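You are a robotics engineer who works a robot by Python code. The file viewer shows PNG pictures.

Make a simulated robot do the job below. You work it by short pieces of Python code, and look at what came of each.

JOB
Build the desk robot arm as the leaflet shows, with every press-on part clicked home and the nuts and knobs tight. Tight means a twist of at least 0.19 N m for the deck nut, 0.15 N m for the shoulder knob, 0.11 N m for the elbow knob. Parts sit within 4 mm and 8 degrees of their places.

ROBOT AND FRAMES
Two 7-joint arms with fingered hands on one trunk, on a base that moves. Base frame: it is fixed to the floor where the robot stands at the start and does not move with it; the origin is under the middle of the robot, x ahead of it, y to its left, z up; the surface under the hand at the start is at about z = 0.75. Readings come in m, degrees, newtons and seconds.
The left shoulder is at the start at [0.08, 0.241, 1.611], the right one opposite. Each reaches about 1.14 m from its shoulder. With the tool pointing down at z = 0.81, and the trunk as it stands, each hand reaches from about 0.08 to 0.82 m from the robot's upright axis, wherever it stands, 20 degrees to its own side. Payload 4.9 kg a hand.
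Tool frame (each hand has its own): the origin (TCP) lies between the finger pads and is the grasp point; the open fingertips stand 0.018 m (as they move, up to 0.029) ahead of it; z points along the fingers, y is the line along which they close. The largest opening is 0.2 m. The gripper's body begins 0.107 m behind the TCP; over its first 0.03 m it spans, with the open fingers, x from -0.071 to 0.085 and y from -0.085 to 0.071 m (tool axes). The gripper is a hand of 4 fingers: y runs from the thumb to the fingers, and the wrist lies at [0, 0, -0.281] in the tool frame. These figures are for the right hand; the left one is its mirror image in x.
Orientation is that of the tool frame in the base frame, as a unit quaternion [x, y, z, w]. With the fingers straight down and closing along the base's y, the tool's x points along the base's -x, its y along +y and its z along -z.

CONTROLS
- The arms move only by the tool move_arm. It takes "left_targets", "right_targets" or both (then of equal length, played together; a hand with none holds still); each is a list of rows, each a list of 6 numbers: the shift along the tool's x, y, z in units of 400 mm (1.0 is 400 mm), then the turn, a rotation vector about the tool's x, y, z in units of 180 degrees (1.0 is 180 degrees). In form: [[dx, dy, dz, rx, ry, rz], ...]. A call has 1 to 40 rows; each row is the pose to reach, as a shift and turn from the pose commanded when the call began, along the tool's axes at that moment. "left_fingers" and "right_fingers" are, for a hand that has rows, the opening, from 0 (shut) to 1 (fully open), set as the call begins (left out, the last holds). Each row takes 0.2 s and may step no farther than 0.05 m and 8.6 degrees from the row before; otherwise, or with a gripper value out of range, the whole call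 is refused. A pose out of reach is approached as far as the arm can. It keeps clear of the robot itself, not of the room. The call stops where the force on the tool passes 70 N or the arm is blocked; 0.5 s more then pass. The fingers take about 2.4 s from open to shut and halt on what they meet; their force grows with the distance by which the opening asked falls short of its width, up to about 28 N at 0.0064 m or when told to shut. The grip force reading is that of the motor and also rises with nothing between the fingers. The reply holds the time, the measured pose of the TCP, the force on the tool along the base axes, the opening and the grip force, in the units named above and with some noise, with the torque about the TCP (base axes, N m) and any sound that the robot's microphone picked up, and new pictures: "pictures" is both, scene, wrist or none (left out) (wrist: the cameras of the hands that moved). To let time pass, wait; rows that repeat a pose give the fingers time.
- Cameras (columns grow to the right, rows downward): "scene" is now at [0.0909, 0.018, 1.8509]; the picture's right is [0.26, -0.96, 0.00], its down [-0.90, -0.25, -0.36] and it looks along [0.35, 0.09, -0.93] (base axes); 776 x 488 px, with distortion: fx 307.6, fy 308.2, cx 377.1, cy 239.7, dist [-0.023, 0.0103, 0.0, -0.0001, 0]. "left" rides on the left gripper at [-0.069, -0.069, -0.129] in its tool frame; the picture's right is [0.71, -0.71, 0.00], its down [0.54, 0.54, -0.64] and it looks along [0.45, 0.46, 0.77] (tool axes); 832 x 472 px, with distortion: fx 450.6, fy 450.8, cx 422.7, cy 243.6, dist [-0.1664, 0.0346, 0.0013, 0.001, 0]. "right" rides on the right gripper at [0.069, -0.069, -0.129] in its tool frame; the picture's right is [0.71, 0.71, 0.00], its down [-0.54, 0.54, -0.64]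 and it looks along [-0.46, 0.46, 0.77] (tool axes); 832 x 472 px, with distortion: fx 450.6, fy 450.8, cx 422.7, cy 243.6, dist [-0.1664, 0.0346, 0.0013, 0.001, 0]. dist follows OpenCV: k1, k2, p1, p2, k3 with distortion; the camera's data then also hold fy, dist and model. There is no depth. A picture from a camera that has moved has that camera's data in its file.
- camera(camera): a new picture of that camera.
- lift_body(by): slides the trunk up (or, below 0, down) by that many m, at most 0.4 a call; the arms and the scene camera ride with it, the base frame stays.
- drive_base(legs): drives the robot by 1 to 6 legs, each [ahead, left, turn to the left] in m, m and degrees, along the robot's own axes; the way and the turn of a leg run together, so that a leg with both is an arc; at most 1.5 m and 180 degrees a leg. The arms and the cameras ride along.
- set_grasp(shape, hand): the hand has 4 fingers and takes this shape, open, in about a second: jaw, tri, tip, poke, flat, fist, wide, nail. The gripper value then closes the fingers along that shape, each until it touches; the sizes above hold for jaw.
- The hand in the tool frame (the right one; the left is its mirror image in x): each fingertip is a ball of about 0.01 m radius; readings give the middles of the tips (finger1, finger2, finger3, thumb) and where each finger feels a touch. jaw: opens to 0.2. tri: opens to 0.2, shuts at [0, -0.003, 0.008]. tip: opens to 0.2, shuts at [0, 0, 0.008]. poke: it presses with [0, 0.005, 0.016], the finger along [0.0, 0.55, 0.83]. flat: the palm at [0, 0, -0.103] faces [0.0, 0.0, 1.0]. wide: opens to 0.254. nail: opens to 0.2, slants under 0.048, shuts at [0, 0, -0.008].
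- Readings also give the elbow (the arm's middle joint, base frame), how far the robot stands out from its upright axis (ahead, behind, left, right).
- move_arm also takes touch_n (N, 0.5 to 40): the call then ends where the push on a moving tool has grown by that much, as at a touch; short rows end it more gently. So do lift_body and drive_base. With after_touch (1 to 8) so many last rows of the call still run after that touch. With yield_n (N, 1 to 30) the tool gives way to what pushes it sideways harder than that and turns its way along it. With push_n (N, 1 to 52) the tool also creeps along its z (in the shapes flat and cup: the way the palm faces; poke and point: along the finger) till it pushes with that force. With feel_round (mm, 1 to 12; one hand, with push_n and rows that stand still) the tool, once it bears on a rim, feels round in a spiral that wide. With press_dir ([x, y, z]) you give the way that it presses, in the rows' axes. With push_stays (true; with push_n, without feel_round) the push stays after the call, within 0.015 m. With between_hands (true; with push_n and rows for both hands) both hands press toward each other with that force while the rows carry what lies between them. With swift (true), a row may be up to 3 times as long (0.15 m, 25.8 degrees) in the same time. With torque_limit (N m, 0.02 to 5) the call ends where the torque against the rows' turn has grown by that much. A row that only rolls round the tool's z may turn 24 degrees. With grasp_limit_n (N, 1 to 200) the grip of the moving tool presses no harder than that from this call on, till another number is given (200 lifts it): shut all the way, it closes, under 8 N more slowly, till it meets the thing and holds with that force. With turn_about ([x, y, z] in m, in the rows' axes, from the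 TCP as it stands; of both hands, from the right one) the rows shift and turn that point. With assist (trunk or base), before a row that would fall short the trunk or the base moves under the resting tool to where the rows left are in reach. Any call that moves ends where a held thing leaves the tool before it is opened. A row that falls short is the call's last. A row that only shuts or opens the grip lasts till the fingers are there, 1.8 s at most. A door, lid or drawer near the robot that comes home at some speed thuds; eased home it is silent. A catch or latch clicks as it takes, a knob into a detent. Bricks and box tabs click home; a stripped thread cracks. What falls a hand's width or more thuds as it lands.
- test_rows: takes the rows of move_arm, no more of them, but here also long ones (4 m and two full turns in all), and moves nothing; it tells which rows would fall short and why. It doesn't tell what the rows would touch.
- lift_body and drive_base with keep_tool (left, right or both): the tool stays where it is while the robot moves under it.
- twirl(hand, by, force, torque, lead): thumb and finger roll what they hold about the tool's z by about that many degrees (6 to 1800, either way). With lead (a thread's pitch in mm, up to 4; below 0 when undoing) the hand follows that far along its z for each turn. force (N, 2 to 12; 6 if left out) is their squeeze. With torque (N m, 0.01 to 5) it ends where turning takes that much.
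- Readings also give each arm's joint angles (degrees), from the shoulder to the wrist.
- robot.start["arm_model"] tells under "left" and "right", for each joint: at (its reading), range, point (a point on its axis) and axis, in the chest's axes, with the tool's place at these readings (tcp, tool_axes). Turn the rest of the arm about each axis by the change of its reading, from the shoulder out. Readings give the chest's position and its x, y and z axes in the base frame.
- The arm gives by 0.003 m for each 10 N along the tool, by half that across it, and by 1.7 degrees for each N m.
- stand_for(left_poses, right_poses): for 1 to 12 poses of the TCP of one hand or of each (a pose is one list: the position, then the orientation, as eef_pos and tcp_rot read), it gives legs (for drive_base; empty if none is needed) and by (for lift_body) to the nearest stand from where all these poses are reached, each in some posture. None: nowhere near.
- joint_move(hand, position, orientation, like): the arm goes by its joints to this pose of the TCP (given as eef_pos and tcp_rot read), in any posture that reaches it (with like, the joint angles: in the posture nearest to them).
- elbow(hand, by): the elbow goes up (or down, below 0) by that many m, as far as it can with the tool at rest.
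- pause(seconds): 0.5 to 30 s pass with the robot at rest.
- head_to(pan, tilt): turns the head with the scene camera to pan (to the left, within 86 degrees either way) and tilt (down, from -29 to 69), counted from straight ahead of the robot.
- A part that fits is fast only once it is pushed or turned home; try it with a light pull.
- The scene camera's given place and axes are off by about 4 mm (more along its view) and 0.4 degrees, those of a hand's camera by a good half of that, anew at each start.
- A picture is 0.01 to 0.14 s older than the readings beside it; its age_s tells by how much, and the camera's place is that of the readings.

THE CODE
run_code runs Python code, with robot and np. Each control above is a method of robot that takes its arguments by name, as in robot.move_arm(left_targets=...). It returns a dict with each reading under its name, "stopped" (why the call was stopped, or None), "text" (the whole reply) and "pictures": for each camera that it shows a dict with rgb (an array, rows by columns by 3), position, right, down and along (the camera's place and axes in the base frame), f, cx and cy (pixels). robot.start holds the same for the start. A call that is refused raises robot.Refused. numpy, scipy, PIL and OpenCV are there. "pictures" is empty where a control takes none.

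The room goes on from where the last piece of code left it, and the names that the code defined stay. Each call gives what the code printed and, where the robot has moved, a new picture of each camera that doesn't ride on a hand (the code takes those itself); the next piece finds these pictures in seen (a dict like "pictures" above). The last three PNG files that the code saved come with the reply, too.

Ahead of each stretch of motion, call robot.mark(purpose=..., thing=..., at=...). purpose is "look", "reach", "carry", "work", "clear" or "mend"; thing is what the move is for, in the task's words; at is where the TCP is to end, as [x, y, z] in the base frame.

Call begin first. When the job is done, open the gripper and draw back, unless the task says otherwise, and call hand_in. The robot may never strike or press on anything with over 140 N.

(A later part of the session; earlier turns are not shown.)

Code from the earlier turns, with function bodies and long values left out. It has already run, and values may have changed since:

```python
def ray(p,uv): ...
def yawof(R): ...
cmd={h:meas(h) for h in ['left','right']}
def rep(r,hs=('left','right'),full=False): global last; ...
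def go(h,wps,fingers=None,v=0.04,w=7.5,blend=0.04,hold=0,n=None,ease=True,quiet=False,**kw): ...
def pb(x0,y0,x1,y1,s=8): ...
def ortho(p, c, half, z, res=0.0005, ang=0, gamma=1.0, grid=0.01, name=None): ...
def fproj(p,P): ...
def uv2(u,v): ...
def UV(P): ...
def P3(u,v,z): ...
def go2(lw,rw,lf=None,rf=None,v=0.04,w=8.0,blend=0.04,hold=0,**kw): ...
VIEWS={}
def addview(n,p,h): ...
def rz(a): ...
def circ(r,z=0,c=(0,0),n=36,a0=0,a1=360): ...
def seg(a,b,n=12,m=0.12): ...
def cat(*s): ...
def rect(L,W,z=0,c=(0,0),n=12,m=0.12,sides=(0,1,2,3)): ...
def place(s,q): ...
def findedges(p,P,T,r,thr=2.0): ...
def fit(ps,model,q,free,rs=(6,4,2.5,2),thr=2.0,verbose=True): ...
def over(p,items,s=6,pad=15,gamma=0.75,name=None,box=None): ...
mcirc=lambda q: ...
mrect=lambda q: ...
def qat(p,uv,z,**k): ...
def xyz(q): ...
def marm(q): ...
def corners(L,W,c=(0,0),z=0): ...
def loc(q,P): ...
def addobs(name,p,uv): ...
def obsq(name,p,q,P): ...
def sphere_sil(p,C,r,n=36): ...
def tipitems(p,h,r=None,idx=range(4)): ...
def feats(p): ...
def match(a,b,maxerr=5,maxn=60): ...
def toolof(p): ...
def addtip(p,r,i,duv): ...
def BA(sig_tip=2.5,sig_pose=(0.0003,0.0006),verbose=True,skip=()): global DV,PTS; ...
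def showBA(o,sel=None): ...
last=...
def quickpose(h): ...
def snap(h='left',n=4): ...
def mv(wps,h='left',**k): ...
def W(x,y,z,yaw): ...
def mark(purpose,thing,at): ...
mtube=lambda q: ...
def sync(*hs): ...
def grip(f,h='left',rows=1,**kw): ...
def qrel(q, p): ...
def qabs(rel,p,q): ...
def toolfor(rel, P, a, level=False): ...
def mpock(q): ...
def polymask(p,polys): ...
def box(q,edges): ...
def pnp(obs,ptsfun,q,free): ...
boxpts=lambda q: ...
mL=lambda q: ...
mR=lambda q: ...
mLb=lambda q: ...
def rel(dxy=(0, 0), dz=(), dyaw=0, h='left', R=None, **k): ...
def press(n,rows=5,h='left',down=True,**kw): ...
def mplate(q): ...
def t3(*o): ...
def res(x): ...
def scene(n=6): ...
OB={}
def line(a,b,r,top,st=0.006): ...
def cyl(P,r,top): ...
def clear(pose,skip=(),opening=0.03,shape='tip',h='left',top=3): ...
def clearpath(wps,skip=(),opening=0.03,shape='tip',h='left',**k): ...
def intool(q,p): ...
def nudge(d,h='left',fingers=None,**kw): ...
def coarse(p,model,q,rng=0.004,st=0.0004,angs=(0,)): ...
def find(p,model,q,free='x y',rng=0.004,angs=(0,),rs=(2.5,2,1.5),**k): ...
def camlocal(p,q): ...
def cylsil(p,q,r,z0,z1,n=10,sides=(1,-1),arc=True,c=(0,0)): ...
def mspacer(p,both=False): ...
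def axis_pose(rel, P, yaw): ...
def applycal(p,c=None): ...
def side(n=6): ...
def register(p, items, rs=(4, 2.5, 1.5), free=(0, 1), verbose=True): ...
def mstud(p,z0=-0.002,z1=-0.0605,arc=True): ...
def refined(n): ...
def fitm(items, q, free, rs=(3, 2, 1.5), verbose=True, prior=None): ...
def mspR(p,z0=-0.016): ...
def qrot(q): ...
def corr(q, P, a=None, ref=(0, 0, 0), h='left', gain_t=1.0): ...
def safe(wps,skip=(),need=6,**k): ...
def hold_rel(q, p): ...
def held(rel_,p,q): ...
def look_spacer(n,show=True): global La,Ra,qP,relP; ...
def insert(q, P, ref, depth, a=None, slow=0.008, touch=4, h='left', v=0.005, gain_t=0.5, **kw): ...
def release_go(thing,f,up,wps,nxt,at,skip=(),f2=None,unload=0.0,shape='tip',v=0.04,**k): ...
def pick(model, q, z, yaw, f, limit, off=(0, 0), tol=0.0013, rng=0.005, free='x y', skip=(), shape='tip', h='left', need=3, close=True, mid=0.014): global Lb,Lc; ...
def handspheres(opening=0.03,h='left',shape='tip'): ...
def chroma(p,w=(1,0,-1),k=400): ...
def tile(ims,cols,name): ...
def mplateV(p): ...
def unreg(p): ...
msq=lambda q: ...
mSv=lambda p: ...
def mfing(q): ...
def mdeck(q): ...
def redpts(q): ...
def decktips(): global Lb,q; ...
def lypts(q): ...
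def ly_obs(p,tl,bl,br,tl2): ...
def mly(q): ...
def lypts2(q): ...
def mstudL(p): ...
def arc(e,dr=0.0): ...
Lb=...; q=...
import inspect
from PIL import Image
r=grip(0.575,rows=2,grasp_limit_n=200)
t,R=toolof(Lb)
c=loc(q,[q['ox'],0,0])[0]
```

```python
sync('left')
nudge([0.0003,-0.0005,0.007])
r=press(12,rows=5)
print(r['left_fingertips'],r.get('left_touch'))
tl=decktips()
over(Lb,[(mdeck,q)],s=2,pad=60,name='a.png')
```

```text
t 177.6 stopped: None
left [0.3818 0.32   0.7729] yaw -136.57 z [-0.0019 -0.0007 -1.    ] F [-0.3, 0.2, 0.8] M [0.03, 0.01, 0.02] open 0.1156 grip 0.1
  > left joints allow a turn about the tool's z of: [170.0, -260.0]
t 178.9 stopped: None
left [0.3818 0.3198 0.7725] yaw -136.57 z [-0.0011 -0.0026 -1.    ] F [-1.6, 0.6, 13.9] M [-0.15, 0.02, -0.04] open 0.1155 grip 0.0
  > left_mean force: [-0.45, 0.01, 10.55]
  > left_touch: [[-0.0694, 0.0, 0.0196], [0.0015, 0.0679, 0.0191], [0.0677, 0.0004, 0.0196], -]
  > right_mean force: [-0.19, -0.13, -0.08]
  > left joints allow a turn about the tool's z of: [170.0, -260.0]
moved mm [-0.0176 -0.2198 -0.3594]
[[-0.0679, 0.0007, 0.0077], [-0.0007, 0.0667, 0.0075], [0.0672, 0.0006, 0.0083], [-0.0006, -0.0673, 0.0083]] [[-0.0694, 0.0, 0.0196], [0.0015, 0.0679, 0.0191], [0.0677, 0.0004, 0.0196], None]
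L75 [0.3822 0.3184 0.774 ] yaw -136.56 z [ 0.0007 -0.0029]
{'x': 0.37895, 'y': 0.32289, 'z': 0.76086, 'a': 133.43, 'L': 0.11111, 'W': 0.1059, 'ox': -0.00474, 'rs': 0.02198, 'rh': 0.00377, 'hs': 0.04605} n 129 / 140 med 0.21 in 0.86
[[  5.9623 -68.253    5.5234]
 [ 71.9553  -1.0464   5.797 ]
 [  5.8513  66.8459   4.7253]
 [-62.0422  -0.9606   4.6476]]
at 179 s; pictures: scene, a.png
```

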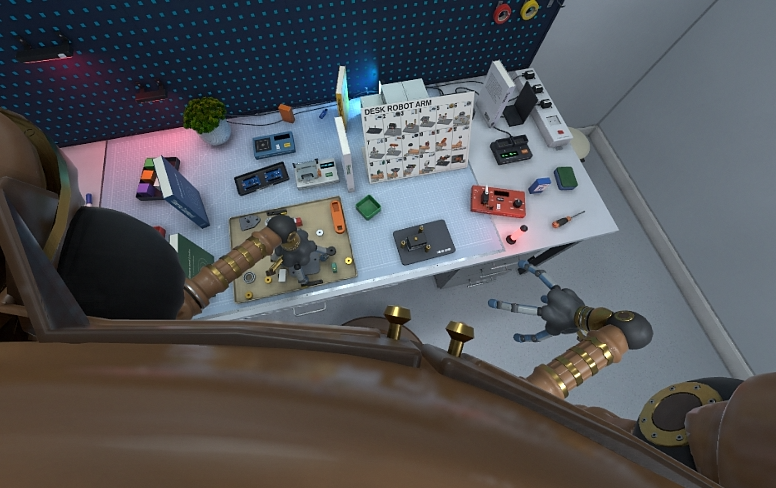

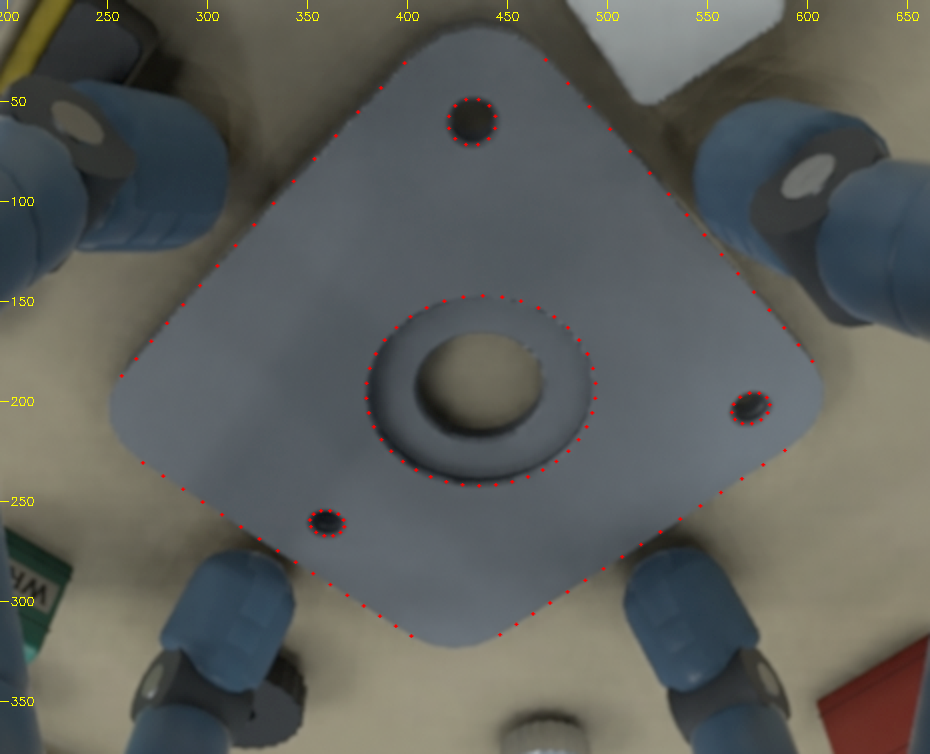

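```python
VV=[v for k,v in globals().items() if isinstance(v,dict) and 'L71' in v][0]
seenr=set()
for k,p in VV.items():
    r=p.get('r')
    if r is None or id(r) in seenr: continue
    seenr.add(id(r))
    if r.get('left_touch'):
        s=''
        for i,(a,b) in enumerate(zip(r['left_fingertips'],r['left_touch'])):
            if b is not None: s+=' f%d mid %s d %s'%(i,np.round(np.array(a)*1000,1),np.round((np.array(b)-a)*1000,1))
        print(k,r['t'],r['left_shape'],r['left_opening'],r['left_grip_force'],r['left_force'][2],s)
```

```text
L15 21.8 tip 0.0379 27.5 0.1  f1 mid [-0.1 28.   6.9] d [-0.8 -7.7 -0.4] f3 mid [  0.3 -24.8   6.7] d [0.  6.4 0.1]
L16 26.7 tip 0.0382 27.7 -1.6  f1 mid [ 0.3 27.6  7.2] d [ 0.2 -6.8 -0.4] f3 mid [  0.3 -24.8   6.7] d [-0.2  5.7 -0.6]
L18 28.6 tip 0.0381 28.0 -1.7  f1 mid [-1.6 26.9  6.9] d [ 1.7 -6.1  0.6] f3 mid [  0.3 -24.8   6.7] d [-0.7  5.8  0. ]
L20 32.0 tip 0.039 27.7 16.0  f1 mid [ 0.1 27.   5.5] d [-0.6 -6.   0.5] f3 mid [  0.3 -24.8   6.7] d [0.2 5.9 0.8]
L26 43.8 tip 0.0219 8.7 0.1  f1 mid [-0.2 13.3  3.7] d [ 0.6 -7.4  0.3] f3 mid [  0.4 -15.7   6.3] d [-0.3  7.5 -1.9]
L27 47.6 tip 0.0198 6.8 -1.5  f1 mid [-0.4 13.9  4.4] d [-0.4 -7.6  0.9] f3 mid [  0.4 -15.7   6.3] d [-0.5  7.3  0.1]
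L29 48.9 tip 0.02 7.2 -0.7  f1 mid [ 1.  13.2  4.7] d [ 0.6 -6.8 -0.1] f3 mid [  0.4 -15.7   6.3] d [ 0.1  7.2 -0.2]
L32 63.1 tip 0.0111 6.6 -0.3  f1 mid [ 0.1 15.2  8.6] d [ 0.3 -8.7 -0.8] f3 mid [  1.1 -13.5   7.5] d [-1.5  6.8  0.2]
L33 67.9 tip 0.0116 6.7 -0.2  f1 mid [ 0.1 15.2  8.6] d [ 0.3 -8.2 -1.1] f3 mid [  1.1 -13.5   7.5] d [-0.7  6.8 -0.2]
L36 81.6 tip 0.01 7.0 -1.3  f1 mid [-0.1 16.   7.5] d [-0.2 -9.1  0.8] f3 mid [  0.2 -12.4   7.5] d [-0.3  6.1  0.1]
L37 87.5 tip 0.01 7.0 -0.4  f1 mid [ 0.4 15.3  7.9] d [ 0.2 -7.9  0.7] f3 mid [  0.2 -12.4   7.5] d [-0.1  6.2  0.3]
L38 88.7 tip 0.0104 6.9 -0.4  f1 mid [ 0.4 15.4  7.1] d [-0.3 -7.   1. ] f3 mid [  0.2 -12.4   7.5] d [-0.3  5.8  1.4]
L39 92.8 tip 0.0099 7.4 1.3  f1 mid [-0.6 14.7  8.6] d [ 0.3 -6.7 -0.2] f3 mid [  0.2 -12.4   7.5] d [0.2 6.6 0. ]
L43 104.1 jaw 0.1185 0.0 1.0  f0 mid [-68.8  -0.3   8.1] d [-1.6  2.8 10.2]
L44 106.1 jaw 0.1039 4.3 4.2  f0 mid [-61.9  -0.1   8. ] d [ 5.2 -0.1  4.1] f1 mid [-0.2 61.2  8.1] d [ 0.7 -5.8  3.9] f2 mid [56.1 -0.8  7.9] d [-6.2  1.5  3.6] f3 mid [  0.3 -61.4   7.2] d [-0.4  5.8  5. ]
L48 120.7 nail 0.0475 0.0 1.9  f1 mid [ 0.1 33.3 -8.6] d [-0.3 18.5  4.8]
L49 123.1 nail 0.0336 7.6 8.0  f0 mid [-129.7   -0.3   -0.8] d [-0.7  0.5  6.9] f1 mid [-0.4 25.6 -7.8] d [-0.2 -5.9  8.3] f2 mid [131.2  -0.2  -1.6] d [-0.5  0.9  7.9] f3 mid [ -0.3 -26.3  -9.1] d [0.3 7.4 4.3]
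L50 126.6 jaw 0.1921 0.0 0.4  f2 mid [110.5  -0.5   8.5] d [-0.7  1.3  8.7]
L51 129.0 jaw 0.098 0.1 0.7  f2 mid [60.1 -0.6  8.1] d [-4.  -0.7  5. ]
L56 139.9 tip 0.0369 7.7 -1.3  f1 mid [ 0.  25.1  8.4] d [ 0.9 -5.1 -0.9] f3 mid [  0.6 -29.1   8.8] d [-2.   8.  -1.4]
L63 158.6 tip 0.0524 0.1 1.4  f3 mid [  0.6 -34.8   7.7] d [ 2.1 -3.1  9.9]
L66 166.6 jaw 0.1189 0.0 17.5  f0 mid [-70.3   0.3   7.4] d [-0.2 -0.8 12.1] f1 mid [-0.3 69.7  8.3] d [ 1.6  0.2 10.4] f2 mid [69.2  0.1  7.4] d [ 0.2  0.6 11.7]
L67 168.4 jaw 0.1074 0.1 15.7  f0 mid [-64.4  -0.1   8.4] d [ 0.8 -0.6 10.3] f1 mid [ 0.2 64.9  8.6] d [ 1.9 -1.2  9.1] f2 mid [59.4  0.1  8.3] d [-0.2 -2.1  9.8]
L68 170.3 jaw 0.0933 21.1 6.9  f0 mid [-54.8  -0.8   6.5] d [-0.2 -3.5 10.2] f1 mid [-0.7 55.4  7.3] d [-0.6 -0.3  8.1] f2 mid [50.6 -1.8  5.5] d [-0.7 -2.  10.1] f3 mid [ -0.1 -53.2   5.6] d [ 0.5 -2.2 10. ]
L70 172.8 jaw 0.1183 0.1 -0.4  f2 mid [69.2 -0.3  7.5] d [ 0.9 -0.7 12.2]
L72 173.9 jaw 0.1044 3.9 1.3  f0 mid [-60.    0.4   8.4] d [ 6.3 -0.5  3.5] f1 mid [-0.3 63.3  7.9] d [ 0.1 -7.2  4.4] f2 mid [60.7  0.1  8.5] d [-7.6  0.2  3.6] f3 mid [ -0.9 -63.    8.6] d [1.  8.3 3.3]
L75 178.9 jaw 0.1155 0.0 13.9  f0 mid [-67.9   0.7   7.7] d [-1.5 -0.7 11.9] f1 mid [-0.7 66.7  7.5] d [ 2.2  1.2 11.6] f2 mid [67.2  0.6  8.3] d [ 0.5 -0.2 11.3]
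at 179 s; pictures: none, as the robot has not moved
```

```python
for k in ['L50','L73','L75','L32','L15']:
    print(k,VIEWS[k]['r']['left_opening'],VIEWS[k]['r']['left_fingertips'])
def gam(im,g=0.6): return (255*(im/255.)**g).astype(np.uint8)
for k,n in [('L50','a.png'),('L75','b.png'),('L32','c.png')]:
    Image.fromarray(gam(VIEWS[k]['rgb'])).resize((1664,944),Image.BICUBIC).save(n)
```

```text
L50 0.1921 [[-0.1111, -0.0001, 0.0085], [-0.0001, 0.1062, 0.0093], [0.1105, -0.0005, 0.0085], [-0.0001, -0.1065, 0.0087]]
L73 0.0839 [[-0.0481, 0.0, 0.0074], [-0.0006, 0.0503, 0.0072], [0.0476, -0.0005, 0.0066], [-0.0009, -0.0502, 0.007]]
L75 0.1155 [[-0.0679, 0.0007, 0.0077], [-0.0007, 0.0667, 0.0075], [0.0672, 0.0006, 0.0083], [-0.0006, -0.0673, 0.0083]]
L32 0.0111 [[-0.134, -0.0005, -0.0045], [0.0001, 0.0152, 0.0086], [0.132, -0.0002, -0.002], [0.0011, -0.0135, 0.0075]]
L15 0.0379 [[-0.1299, -0.0001, -0.0012], [-0.0001, 0.028, 0.0069], [0.1305, 0.0002, -0.0006], [0.0003, -0.0248, 0.0067]]
at 179 s; pictures: a.png, b.png, c.png
```

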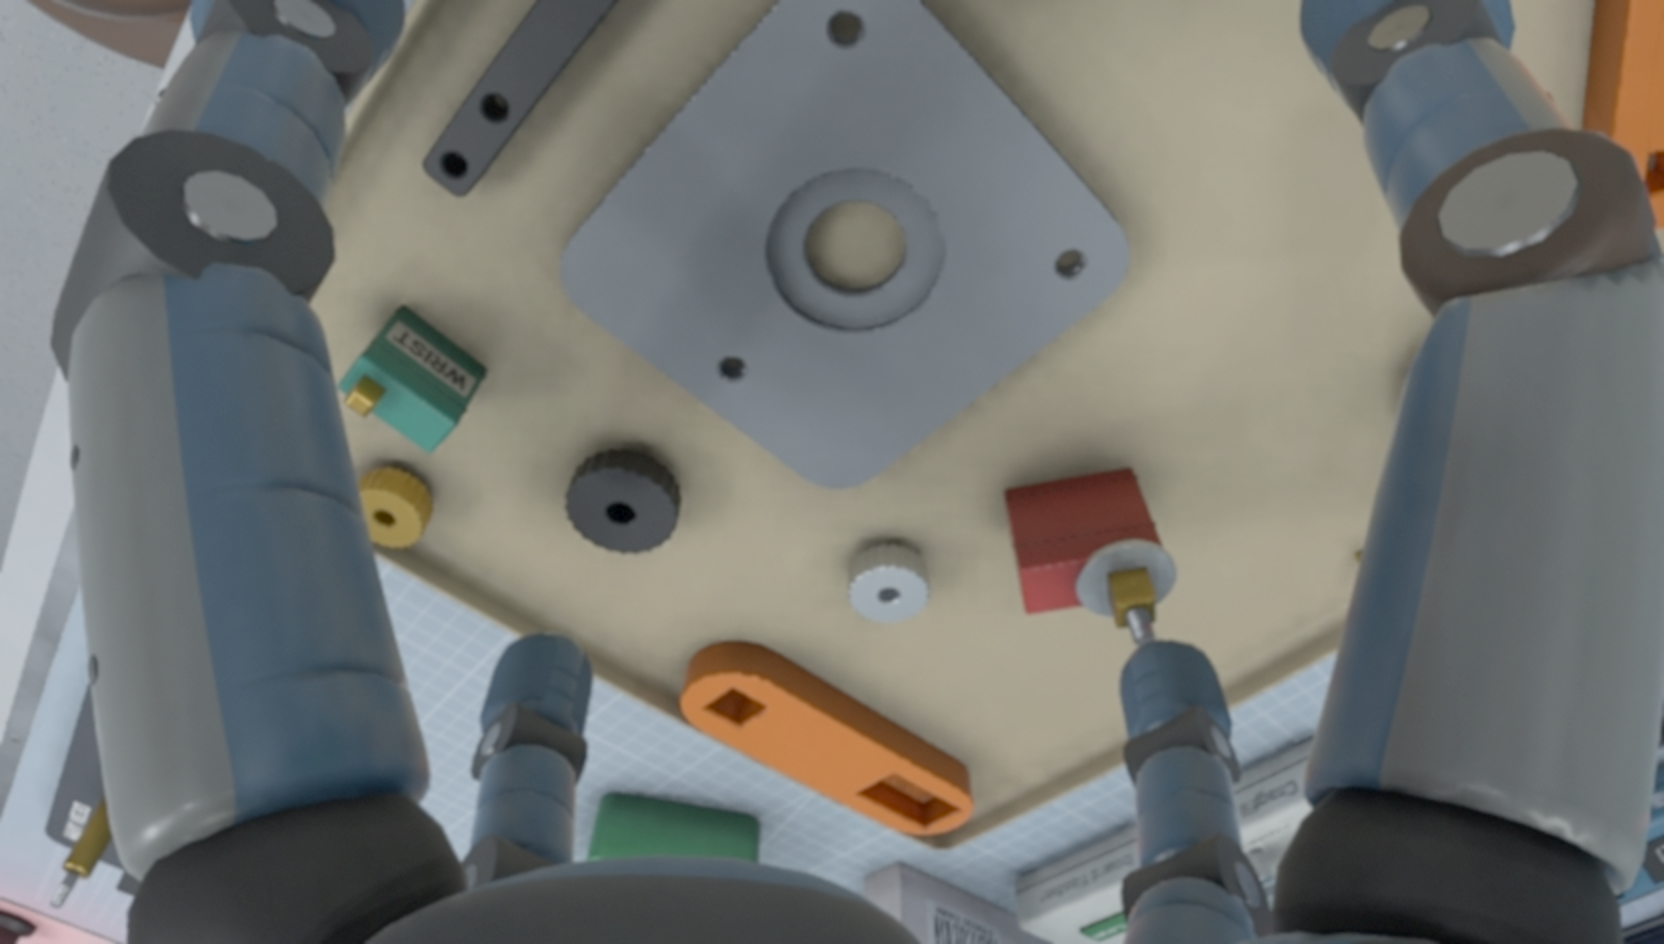

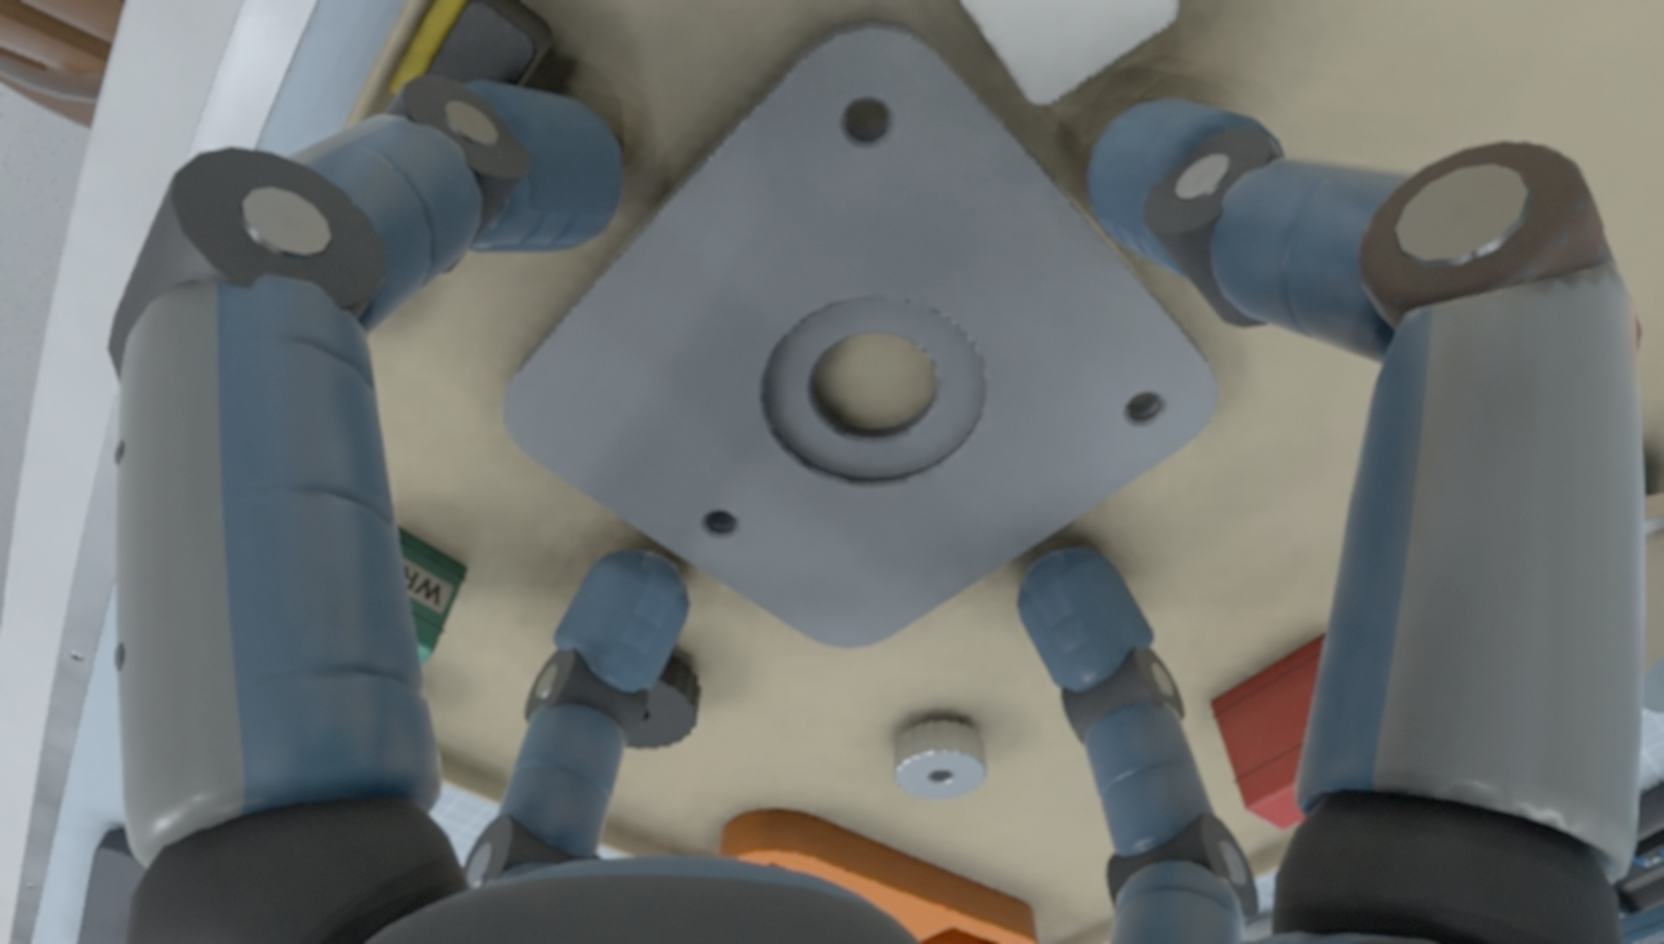

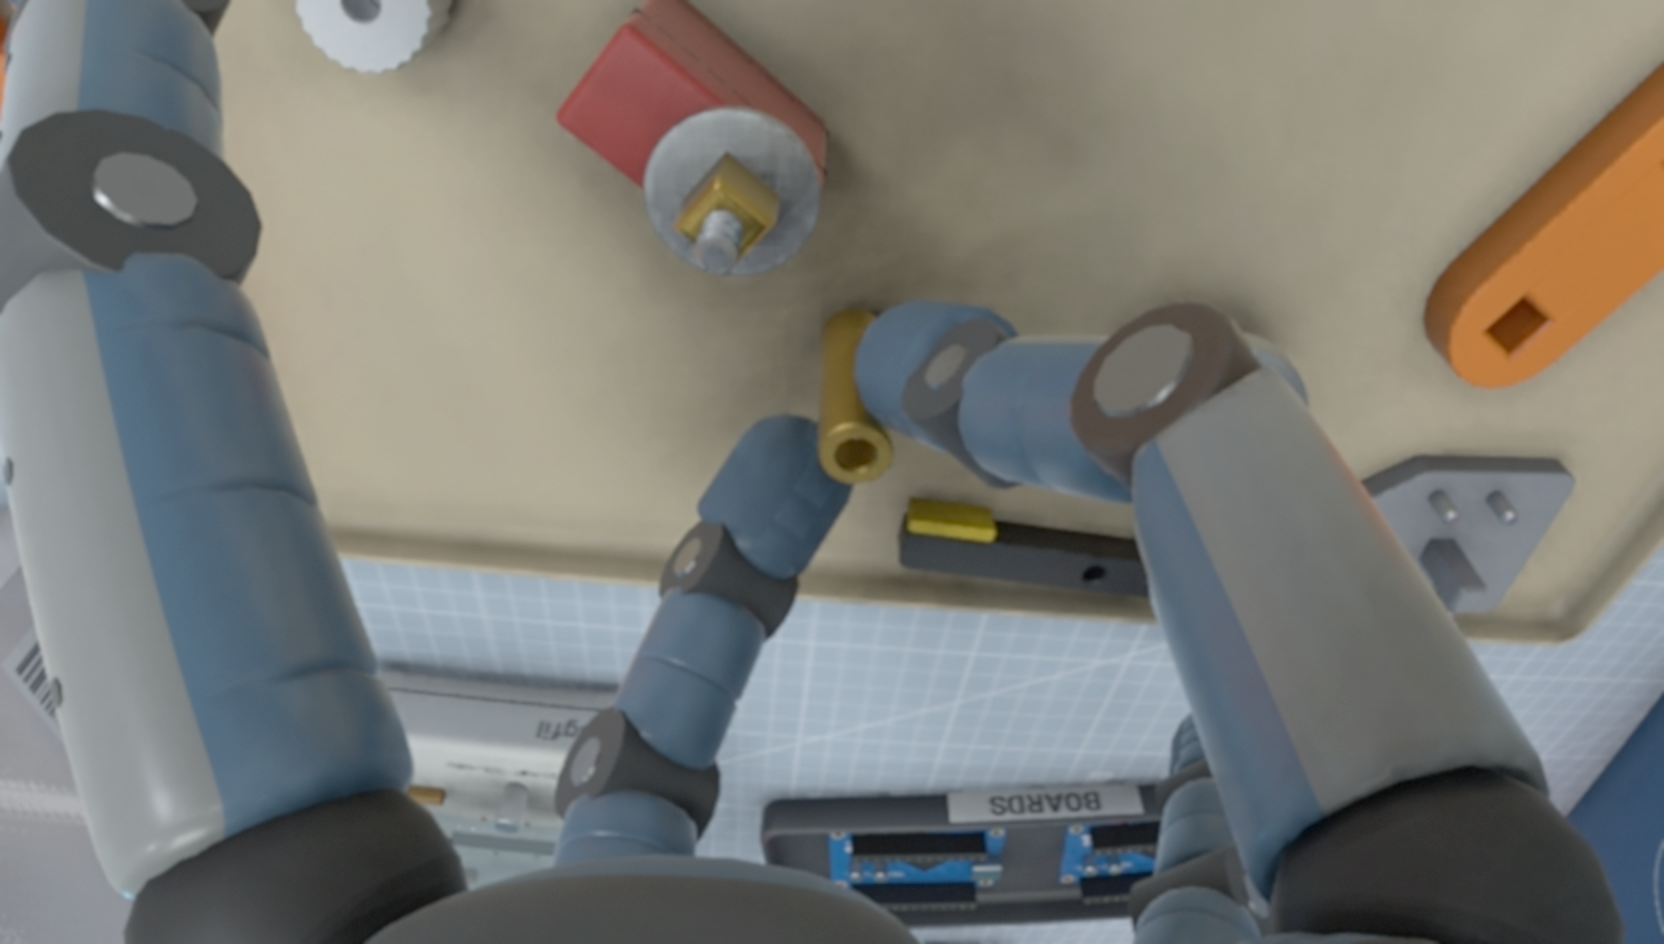

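```python
def jt(k,uv,ax,w):
    p=VIEWS[k]; t,R=toolof(p); d=R.inv().apply(ray(p,np.array([uv])/2-0.25)[0]); o=R.inv().apply(np.array(p['position'])-t)
    s=(-w-o[ax])/d[ax]; P=o+s*d; return np.array([P[1-ax],P[2]])*1000
D={'f1':(1,{'L50':[(230,204),(303,14)],'L75':[(286,220),(470,123)],'L32':[(145,189)]}),
'th':(0,{'L50':[(1508,203),(1399,26)],'L75':[(1461,213),(1202,176)],'L32':[(1144,371),(947,364)]}),
'f2':(0,{'L75':[(480,860),(545,683)],'L32':[(587,761),(688,555)]}),
'f3':(1,{'L50':[(1241,890),(1218,745)],'L75':[(1230,862),(1162,680)]})}
for w in (0.011,0.013):
  print(w)
  for n,(ax,d) in D.items():
    for k,l in d.items(): print(n,k,[np.round(jt(k,uv,ax,w+(0.0015 if (i==0 and n=='th') else 0)-0.001*i),1) for i,uv in enumerate(l)])
```

```text
0.011
f1 L50 [array([-92.8, -55. ]), array([-107. ,  -15.1])]
f1 L75 [array([-88.3, -52.1]), array([-82.7, -10.6])]
f1 L32 [array([-98.6, -60.1])]
th L50 [array([-93.6, -59.5]), array([-104.8,  -17.9])]
th L75 [array([-90.4, -56.9]), array([-74.8, -17.3])]
th L32 [array([-57.2, -48.1]), array([-30.3, -14.4])]
f2 L75 [array([ 87.7, -53.1]), array([ 82.9, -13.2])]
f2 L32 [array([ 52.6, -46.2]), array([33.3, -9.5])]
f3 L50 [array([ 90.9, -58.3]), array([106.2, -18.7])]
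f3 L75 [array([ 89.5, -53. ]), array([ 85. , -11.5])]
0.013
f1 L50 [array([-92.1, -57.5]), array([-105.8,  -18.8])]
f1 L75 [array([-87.7, -54.6]), array([-82.3, -14.4])]
f1 L32 [array([-97.7, -62.4])]
th L50 [array([-92.9, -61.8]), array([-103.7,  -21.5])]
th L75 [array([-89.7, -59.3]), array([-74.7, -20.9])]
th L32 [array([-57.7, -50.9]), array([-31.6, -18.1])]
f2 L75 [array([ 82.5, -55.6]), array([ 77.9, -16.9])]
f2 L32 [array([ 48.5, -49. ]), array([ 30. , -13.3])]
f3 L50 [array([ 85.5, -60.6]), array([100.4, -22.3])]
f3 L75 [array([ 84.2, -55.5]), array([ 79.9, -15.3])]
at 179 s; pictures: none, as the robot has not moved
```

```python
mark('mend','deck',[0.382,0.319,0.781])
r=nudge([0.0,0.0,-0.0125],fingers=0.625)
print(r['left_fingertips'])
tl=decktips(); t,R=toolof(Lb); c=loc(q,[q['ox'],0,0])[0]; print(R.inv().apply(c-t)*1000)
over(Lb,[(mdeck,q)],s=2,pad=100,name='a.png')
```

```text
t 179.6 stopped: None
left [0.381  0.3198 0.7825] yaw -136.46 z [-0.0019 -0.0007 -1.    ] F [0.4, 0.5, -0.2] M [-0.01, -0.02, 0.02] open 0.1253 grip 0.1
  > left joints allow a turn about the tool's z of: [170.0, -260.0]
[[-0.0729, 0.0005, 0.0084], [-0.0003, 0.0729, 0.0092], [0.0727, -0.0003, 0.0091], [-0.0004, -0.0719, 0.0078]]
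L76 [0.3818 0.3194 0.7827] yaw -136.49 z [ 0.0007 -0.0016]
{'x': 0.37888, 'y': 0.32344, 'z': 0.7609, 'a': 133.48, 'L': 0.11111, 'W': 0.1059, 'ox': -0.00474, 'rs': 0.02198, 'rh': 0.00377, 'hs': 0.04605} n 129 / 140 med 0.24 in 0.87
[[  5.236  -73.1801  13.418 ]
 [ 77.5993  -0.5428  12.6914]
 [  4.3612  72.419   12.6288]
 [-67.2027  -0.7177  13.857 ]]
[ 0.6885 -0.2756 21.7731]
at 180 s; pictures: scene, a.png
```

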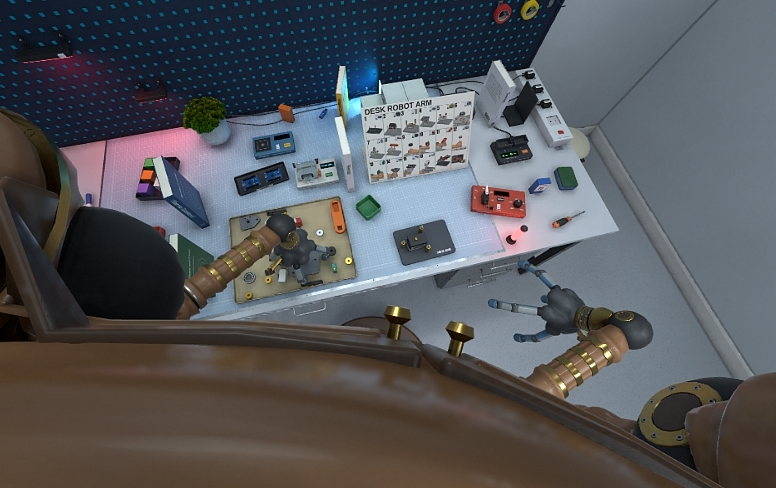

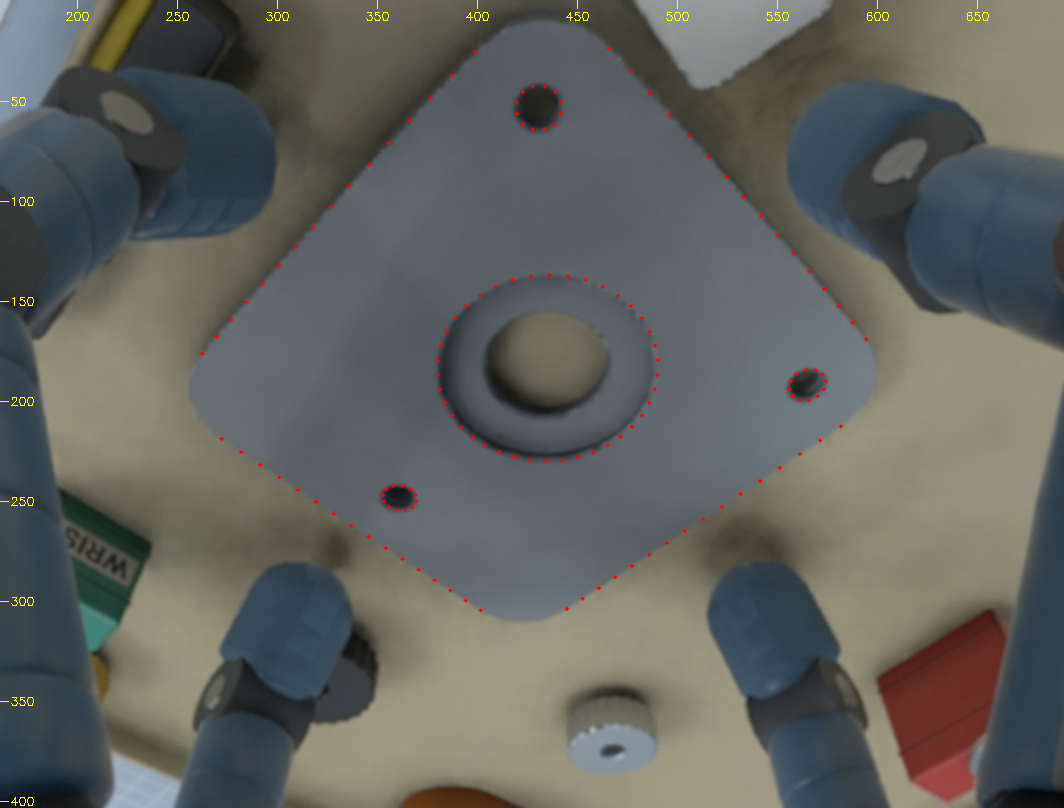

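```python
r=robot.set_grasp(shape='flat',hand='left'); last=r; rep(r,['left'])
print(r['left_fingertips'],r.get('left_touch'))
tl=decktips(); t,R=toolof(Lb); c=loc(q,[q['ox'],0,0])[0]; print(R.inv().apply(c-t)*1000)
over(Lb,[(mdeck,q)],s=2,pad=100,name='a.png')
```

```text
t 180.5 stopped: None
left [0.3836 0.3155 0.789 ] yaw -136.57 z [ 0.0063 -0.0104 -0.9999] F [2.3, -3.5, 20.8] M [-0.39, 0.03, 0.02] open 0.0 grip 0.1
  > left_touch: [[-0.0536, 0.0028, 0.0272], [0.0012, 0.0694, 0.0295], [0.0525, 0.0003, 0.0274], -]
[[-0.0555, 0.0024, 0.0206], [0.0011, 0.0645, 0.0226], [0.0559, -0.0001, 0.0205], [0.0002, 0.026, -0.0089]] [[-0.0536, 0.0028, 0.0272], [0.0012, 0.0694, 0.0295], [0.0525, 0.0003, 0.0274], None]
L77 [0.3846 0.3165 0.7904] yaw -136.57 z [ 0.0072 -0.0094]
{'x': 0.37965, 'y': 0.32192, 'z': 0.76109, 'a': 133.46, 'L': 0.11111, 'W': 0.1059, 'ox': -0.00474, 'rs': 0.02198, 'rh': 0.00377, 'hs': 0.04605} n 29 / 140 med 0.37 in 0.72
[[  9.6164 -55.2898   8.8434]
 [ 71.7732   1.2674   7.5052]
 [  7.1894  56.1119   8.7786]
 [ 32.9048   0.4309  38.5512]]
[ 0.1972 -2.9122 29.3178]
at 180 s; pictures: scene, a.png
```

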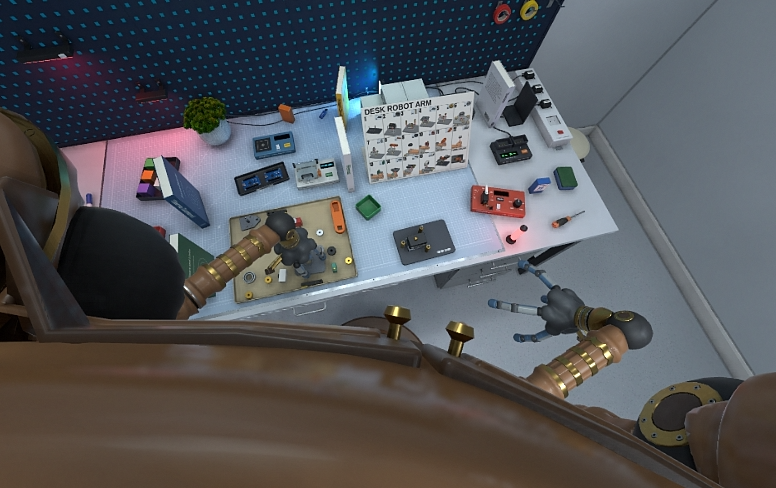

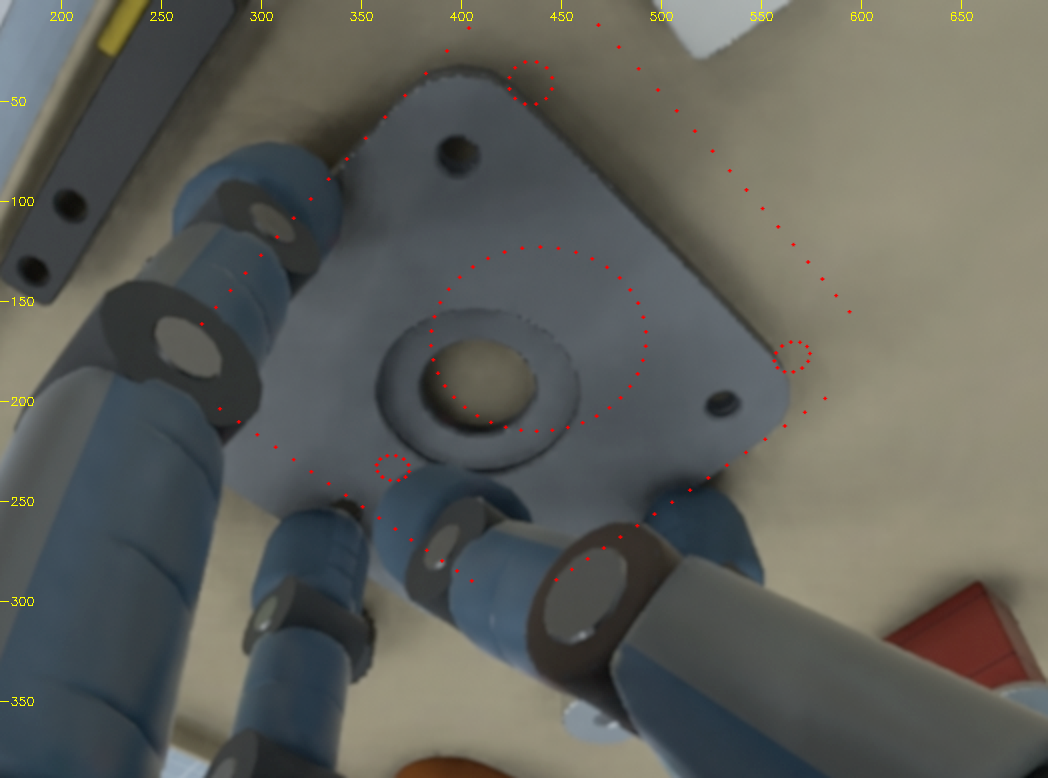

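```python
mark('mend','deck',[0.392,0.31,0.845])
p0,R=cmd['left']; print(p0,yawof(R))
r=go('left',[(p0+[0,0,0.012],R),(np.array([p0[0]+0.008,p0[1]-0.008,0.85]),R)],v=0.03)
print(r['left_fingertips'])
Lb=snap(); Image.fromarray(gam(Lb['rgb'])).resize((1664,944),Image.BICUBIC).save('a.png')
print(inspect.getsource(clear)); print(OB)
```

```text
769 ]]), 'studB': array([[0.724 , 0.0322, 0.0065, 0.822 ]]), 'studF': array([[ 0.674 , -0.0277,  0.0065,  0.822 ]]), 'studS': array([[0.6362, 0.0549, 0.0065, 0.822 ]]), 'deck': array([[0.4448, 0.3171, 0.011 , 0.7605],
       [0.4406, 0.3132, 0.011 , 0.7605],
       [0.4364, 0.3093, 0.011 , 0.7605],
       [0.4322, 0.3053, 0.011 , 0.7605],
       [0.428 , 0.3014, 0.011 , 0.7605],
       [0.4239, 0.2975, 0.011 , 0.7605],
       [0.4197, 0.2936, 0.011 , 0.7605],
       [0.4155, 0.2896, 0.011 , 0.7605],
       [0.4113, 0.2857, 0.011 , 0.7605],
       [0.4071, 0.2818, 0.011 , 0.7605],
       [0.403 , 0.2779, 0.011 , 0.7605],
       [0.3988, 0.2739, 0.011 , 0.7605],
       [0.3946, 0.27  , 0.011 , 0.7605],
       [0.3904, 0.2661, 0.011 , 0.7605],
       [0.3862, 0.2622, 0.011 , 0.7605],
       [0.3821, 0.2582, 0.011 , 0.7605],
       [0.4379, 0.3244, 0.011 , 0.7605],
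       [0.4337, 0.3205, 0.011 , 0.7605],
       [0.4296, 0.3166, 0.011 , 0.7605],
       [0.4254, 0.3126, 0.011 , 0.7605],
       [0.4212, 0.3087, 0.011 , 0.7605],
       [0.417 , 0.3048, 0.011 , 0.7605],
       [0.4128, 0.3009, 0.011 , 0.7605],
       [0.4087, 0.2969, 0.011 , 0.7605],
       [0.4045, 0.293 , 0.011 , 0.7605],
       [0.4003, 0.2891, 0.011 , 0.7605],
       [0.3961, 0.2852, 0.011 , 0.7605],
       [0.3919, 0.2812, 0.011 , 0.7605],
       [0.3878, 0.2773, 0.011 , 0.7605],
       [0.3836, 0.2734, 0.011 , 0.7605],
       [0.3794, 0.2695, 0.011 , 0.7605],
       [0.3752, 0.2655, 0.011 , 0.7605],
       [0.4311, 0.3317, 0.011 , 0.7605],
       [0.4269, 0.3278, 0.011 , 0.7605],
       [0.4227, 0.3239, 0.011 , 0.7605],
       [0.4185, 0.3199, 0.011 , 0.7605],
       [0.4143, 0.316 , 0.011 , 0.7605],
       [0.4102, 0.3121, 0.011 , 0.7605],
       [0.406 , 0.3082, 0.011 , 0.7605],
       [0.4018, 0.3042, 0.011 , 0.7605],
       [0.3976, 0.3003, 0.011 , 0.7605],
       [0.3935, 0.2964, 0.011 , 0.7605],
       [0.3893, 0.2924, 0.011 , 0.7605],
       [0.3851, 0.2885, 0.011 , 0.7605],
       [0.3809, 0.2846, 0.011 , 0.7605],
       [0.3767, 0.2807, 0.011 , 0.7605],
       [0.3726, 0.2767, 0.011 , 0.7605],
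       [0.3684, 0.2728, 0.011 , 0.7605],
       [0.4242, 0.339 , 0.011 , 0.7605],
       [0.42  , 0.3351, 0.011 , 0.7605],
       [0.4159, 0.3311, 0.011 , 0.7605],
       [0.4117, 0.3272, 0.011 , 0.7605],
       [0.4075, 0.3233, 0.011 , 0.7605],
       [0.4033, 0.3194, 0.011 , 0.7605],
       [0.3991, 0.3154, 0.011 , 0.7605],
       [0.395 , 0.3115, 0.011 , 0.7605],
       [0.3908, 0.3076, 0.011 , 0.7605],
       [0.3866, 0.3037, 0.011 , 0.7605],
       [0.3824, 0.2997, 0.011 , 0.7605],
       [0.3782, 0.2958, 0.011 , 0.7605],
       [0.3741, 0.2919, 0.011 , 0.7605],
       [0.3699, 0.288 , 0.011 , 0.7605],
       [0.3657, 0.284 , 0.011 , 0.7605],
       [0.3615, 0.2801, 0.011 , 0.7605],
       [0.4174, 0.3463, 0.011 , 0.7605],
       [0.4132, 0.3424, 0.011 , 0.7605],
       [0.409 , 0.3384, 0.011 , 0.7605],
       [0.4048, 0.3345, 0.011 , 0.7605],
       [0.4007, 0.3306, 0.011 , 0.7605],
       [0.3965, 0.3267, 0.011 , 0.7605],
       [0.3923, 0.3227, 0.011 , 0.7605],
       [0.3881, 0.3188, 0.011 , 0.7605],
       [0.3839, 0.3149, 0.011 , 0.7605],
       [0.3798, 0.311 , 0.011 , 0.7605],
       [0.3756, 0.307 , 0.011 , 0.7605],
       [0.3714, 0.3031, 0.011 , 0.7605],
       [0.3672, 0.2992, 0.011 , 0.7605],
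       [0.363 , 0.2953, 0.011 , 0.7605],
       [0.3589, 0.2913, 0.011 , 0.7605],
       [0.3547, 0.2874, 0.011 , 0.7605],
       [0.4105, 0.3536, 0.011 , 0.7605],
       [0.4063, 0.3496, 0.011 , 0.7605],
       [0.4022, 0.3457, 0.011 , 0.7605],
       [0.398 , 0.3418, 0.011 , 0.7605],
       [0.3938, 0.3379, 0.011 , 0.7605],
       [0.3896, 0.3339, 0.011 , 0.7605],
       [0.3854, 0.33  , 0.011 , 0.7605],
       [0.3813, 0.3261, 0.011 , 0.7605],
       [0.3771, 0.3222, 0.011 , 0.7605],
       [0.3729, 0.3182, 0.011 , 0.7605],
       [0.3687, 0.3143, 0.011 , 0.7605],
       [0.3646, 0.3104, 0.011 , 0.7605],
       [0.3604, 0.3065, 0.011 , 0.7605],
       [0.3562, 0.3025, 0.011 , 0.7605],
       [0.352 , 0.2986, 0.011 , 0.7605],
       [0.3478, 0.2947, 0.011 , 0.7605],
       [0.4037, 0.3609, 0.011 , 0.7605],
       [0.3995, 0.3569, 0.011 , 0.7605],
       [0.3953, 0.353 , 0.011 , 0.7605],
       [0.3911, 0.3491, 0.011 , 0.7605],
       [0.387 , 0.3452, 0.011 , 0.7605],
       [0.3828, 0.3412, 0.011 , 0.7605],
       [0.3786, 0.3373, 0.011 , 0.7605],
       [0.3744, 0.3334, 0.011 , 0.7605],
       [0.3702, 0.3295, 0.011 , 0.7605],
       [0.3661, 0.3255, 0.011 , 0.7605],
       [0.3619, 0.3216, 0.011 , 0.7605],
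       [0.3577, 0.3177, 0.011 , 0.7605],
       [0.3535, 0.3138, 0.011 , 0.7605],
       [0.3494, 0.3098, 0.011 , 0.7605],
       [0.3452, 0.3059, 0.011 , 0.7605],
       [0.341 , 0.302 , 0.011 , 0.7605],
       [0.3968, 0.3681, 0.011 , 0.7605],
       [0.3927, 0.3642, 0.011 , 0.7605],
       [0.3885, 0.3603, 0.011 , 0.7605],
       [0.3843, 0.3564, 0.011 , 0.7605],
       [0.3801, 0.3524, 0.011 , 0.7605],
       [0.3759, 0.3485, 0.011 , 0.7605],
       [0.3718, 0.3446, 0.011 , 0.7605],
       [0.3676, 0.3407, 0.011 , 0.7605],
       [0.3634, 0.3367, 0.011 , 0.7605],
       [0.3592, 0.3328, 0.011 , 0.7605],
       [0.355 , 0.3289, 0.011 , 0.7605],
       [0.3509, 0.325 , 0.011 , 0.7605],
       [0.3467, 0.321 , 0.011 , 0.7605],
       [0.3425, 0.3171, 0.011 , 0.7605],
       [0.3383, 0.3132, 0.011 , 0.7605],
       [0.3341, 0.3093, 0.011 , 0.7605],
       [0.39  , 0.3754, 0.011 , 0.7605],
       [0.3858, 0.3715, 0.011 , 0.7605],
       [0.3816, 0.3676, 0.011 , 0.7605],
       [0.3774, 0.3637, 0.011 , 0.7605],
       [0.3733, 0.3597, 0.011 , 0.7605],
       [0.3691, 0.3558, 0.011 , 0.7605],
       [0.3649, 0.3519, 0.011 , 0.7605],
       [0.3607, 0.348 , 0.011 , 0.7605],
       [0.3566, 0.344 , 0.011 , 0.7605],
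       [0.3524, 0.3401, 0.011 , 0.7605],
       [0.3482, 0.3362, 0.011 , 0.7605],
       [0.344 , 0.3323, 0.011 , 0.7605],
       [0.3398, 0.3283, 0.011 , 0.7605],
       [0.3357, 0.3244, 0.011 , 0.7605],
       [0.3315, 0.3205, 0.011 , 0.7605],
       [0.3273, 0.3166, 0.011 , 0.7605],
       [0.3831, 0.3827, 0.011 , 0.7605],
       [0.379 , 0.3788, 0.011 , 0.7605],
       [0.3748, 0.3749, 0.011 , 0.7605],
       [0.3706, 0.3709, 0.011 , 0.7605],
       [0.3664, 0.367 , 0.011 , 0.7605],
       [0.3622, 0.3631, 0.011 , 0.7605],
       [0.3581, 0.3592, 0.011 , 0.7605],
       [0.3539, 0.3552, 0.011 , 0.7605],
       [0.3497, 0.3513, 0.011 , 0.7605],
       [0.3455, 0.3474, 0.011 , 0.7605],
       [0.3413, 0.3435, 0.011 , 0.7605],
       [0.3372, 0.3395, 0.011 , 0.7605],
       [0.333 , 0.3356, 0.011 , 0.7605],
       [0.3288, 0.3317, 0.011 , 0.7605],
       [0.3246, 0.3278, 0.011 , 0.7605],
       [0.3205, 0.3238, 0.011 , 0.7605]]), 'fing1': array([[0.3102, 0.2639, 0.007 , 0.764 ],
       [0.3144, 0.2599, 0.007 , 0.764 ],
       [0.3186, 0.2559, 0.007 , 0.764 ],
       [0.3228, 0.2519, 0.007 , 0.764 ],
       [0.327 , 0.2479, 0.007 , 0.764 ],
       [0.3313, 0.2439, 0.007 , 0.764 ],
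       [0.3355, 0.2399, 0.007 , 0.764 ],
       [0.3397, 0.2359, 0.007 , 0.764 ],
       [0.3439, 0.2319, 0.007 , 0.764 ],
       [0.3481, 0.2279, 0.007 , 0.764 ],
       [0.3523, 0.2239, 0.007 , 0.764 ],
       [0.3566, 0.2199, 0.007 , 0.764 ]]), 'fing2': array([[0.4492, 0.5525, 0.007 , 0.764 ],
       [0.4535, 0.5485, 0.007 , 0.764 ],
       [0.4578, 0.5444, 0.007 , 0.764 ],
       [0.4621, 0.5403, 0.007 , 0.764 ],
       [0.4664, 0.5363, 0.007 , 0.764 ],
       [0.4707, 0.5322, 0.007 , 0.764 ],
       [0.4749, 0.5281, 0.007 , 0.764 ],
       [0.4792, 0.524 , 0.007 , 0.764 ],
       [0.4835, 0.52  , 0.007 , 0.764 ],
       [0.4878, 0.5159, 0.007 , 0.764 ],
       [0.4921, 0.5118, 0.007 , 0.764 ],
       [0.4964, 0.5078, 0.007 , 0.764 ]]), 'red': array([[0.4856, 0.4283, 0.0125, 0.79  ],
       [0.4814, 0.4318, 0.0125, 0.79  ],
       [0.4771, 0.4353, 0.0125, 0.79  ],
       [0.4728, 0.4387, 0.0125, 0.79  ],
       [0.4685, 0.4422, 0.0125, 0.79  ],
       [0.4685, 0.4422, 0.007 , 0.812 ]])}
at 182 s; pictures: scene, a.png
```

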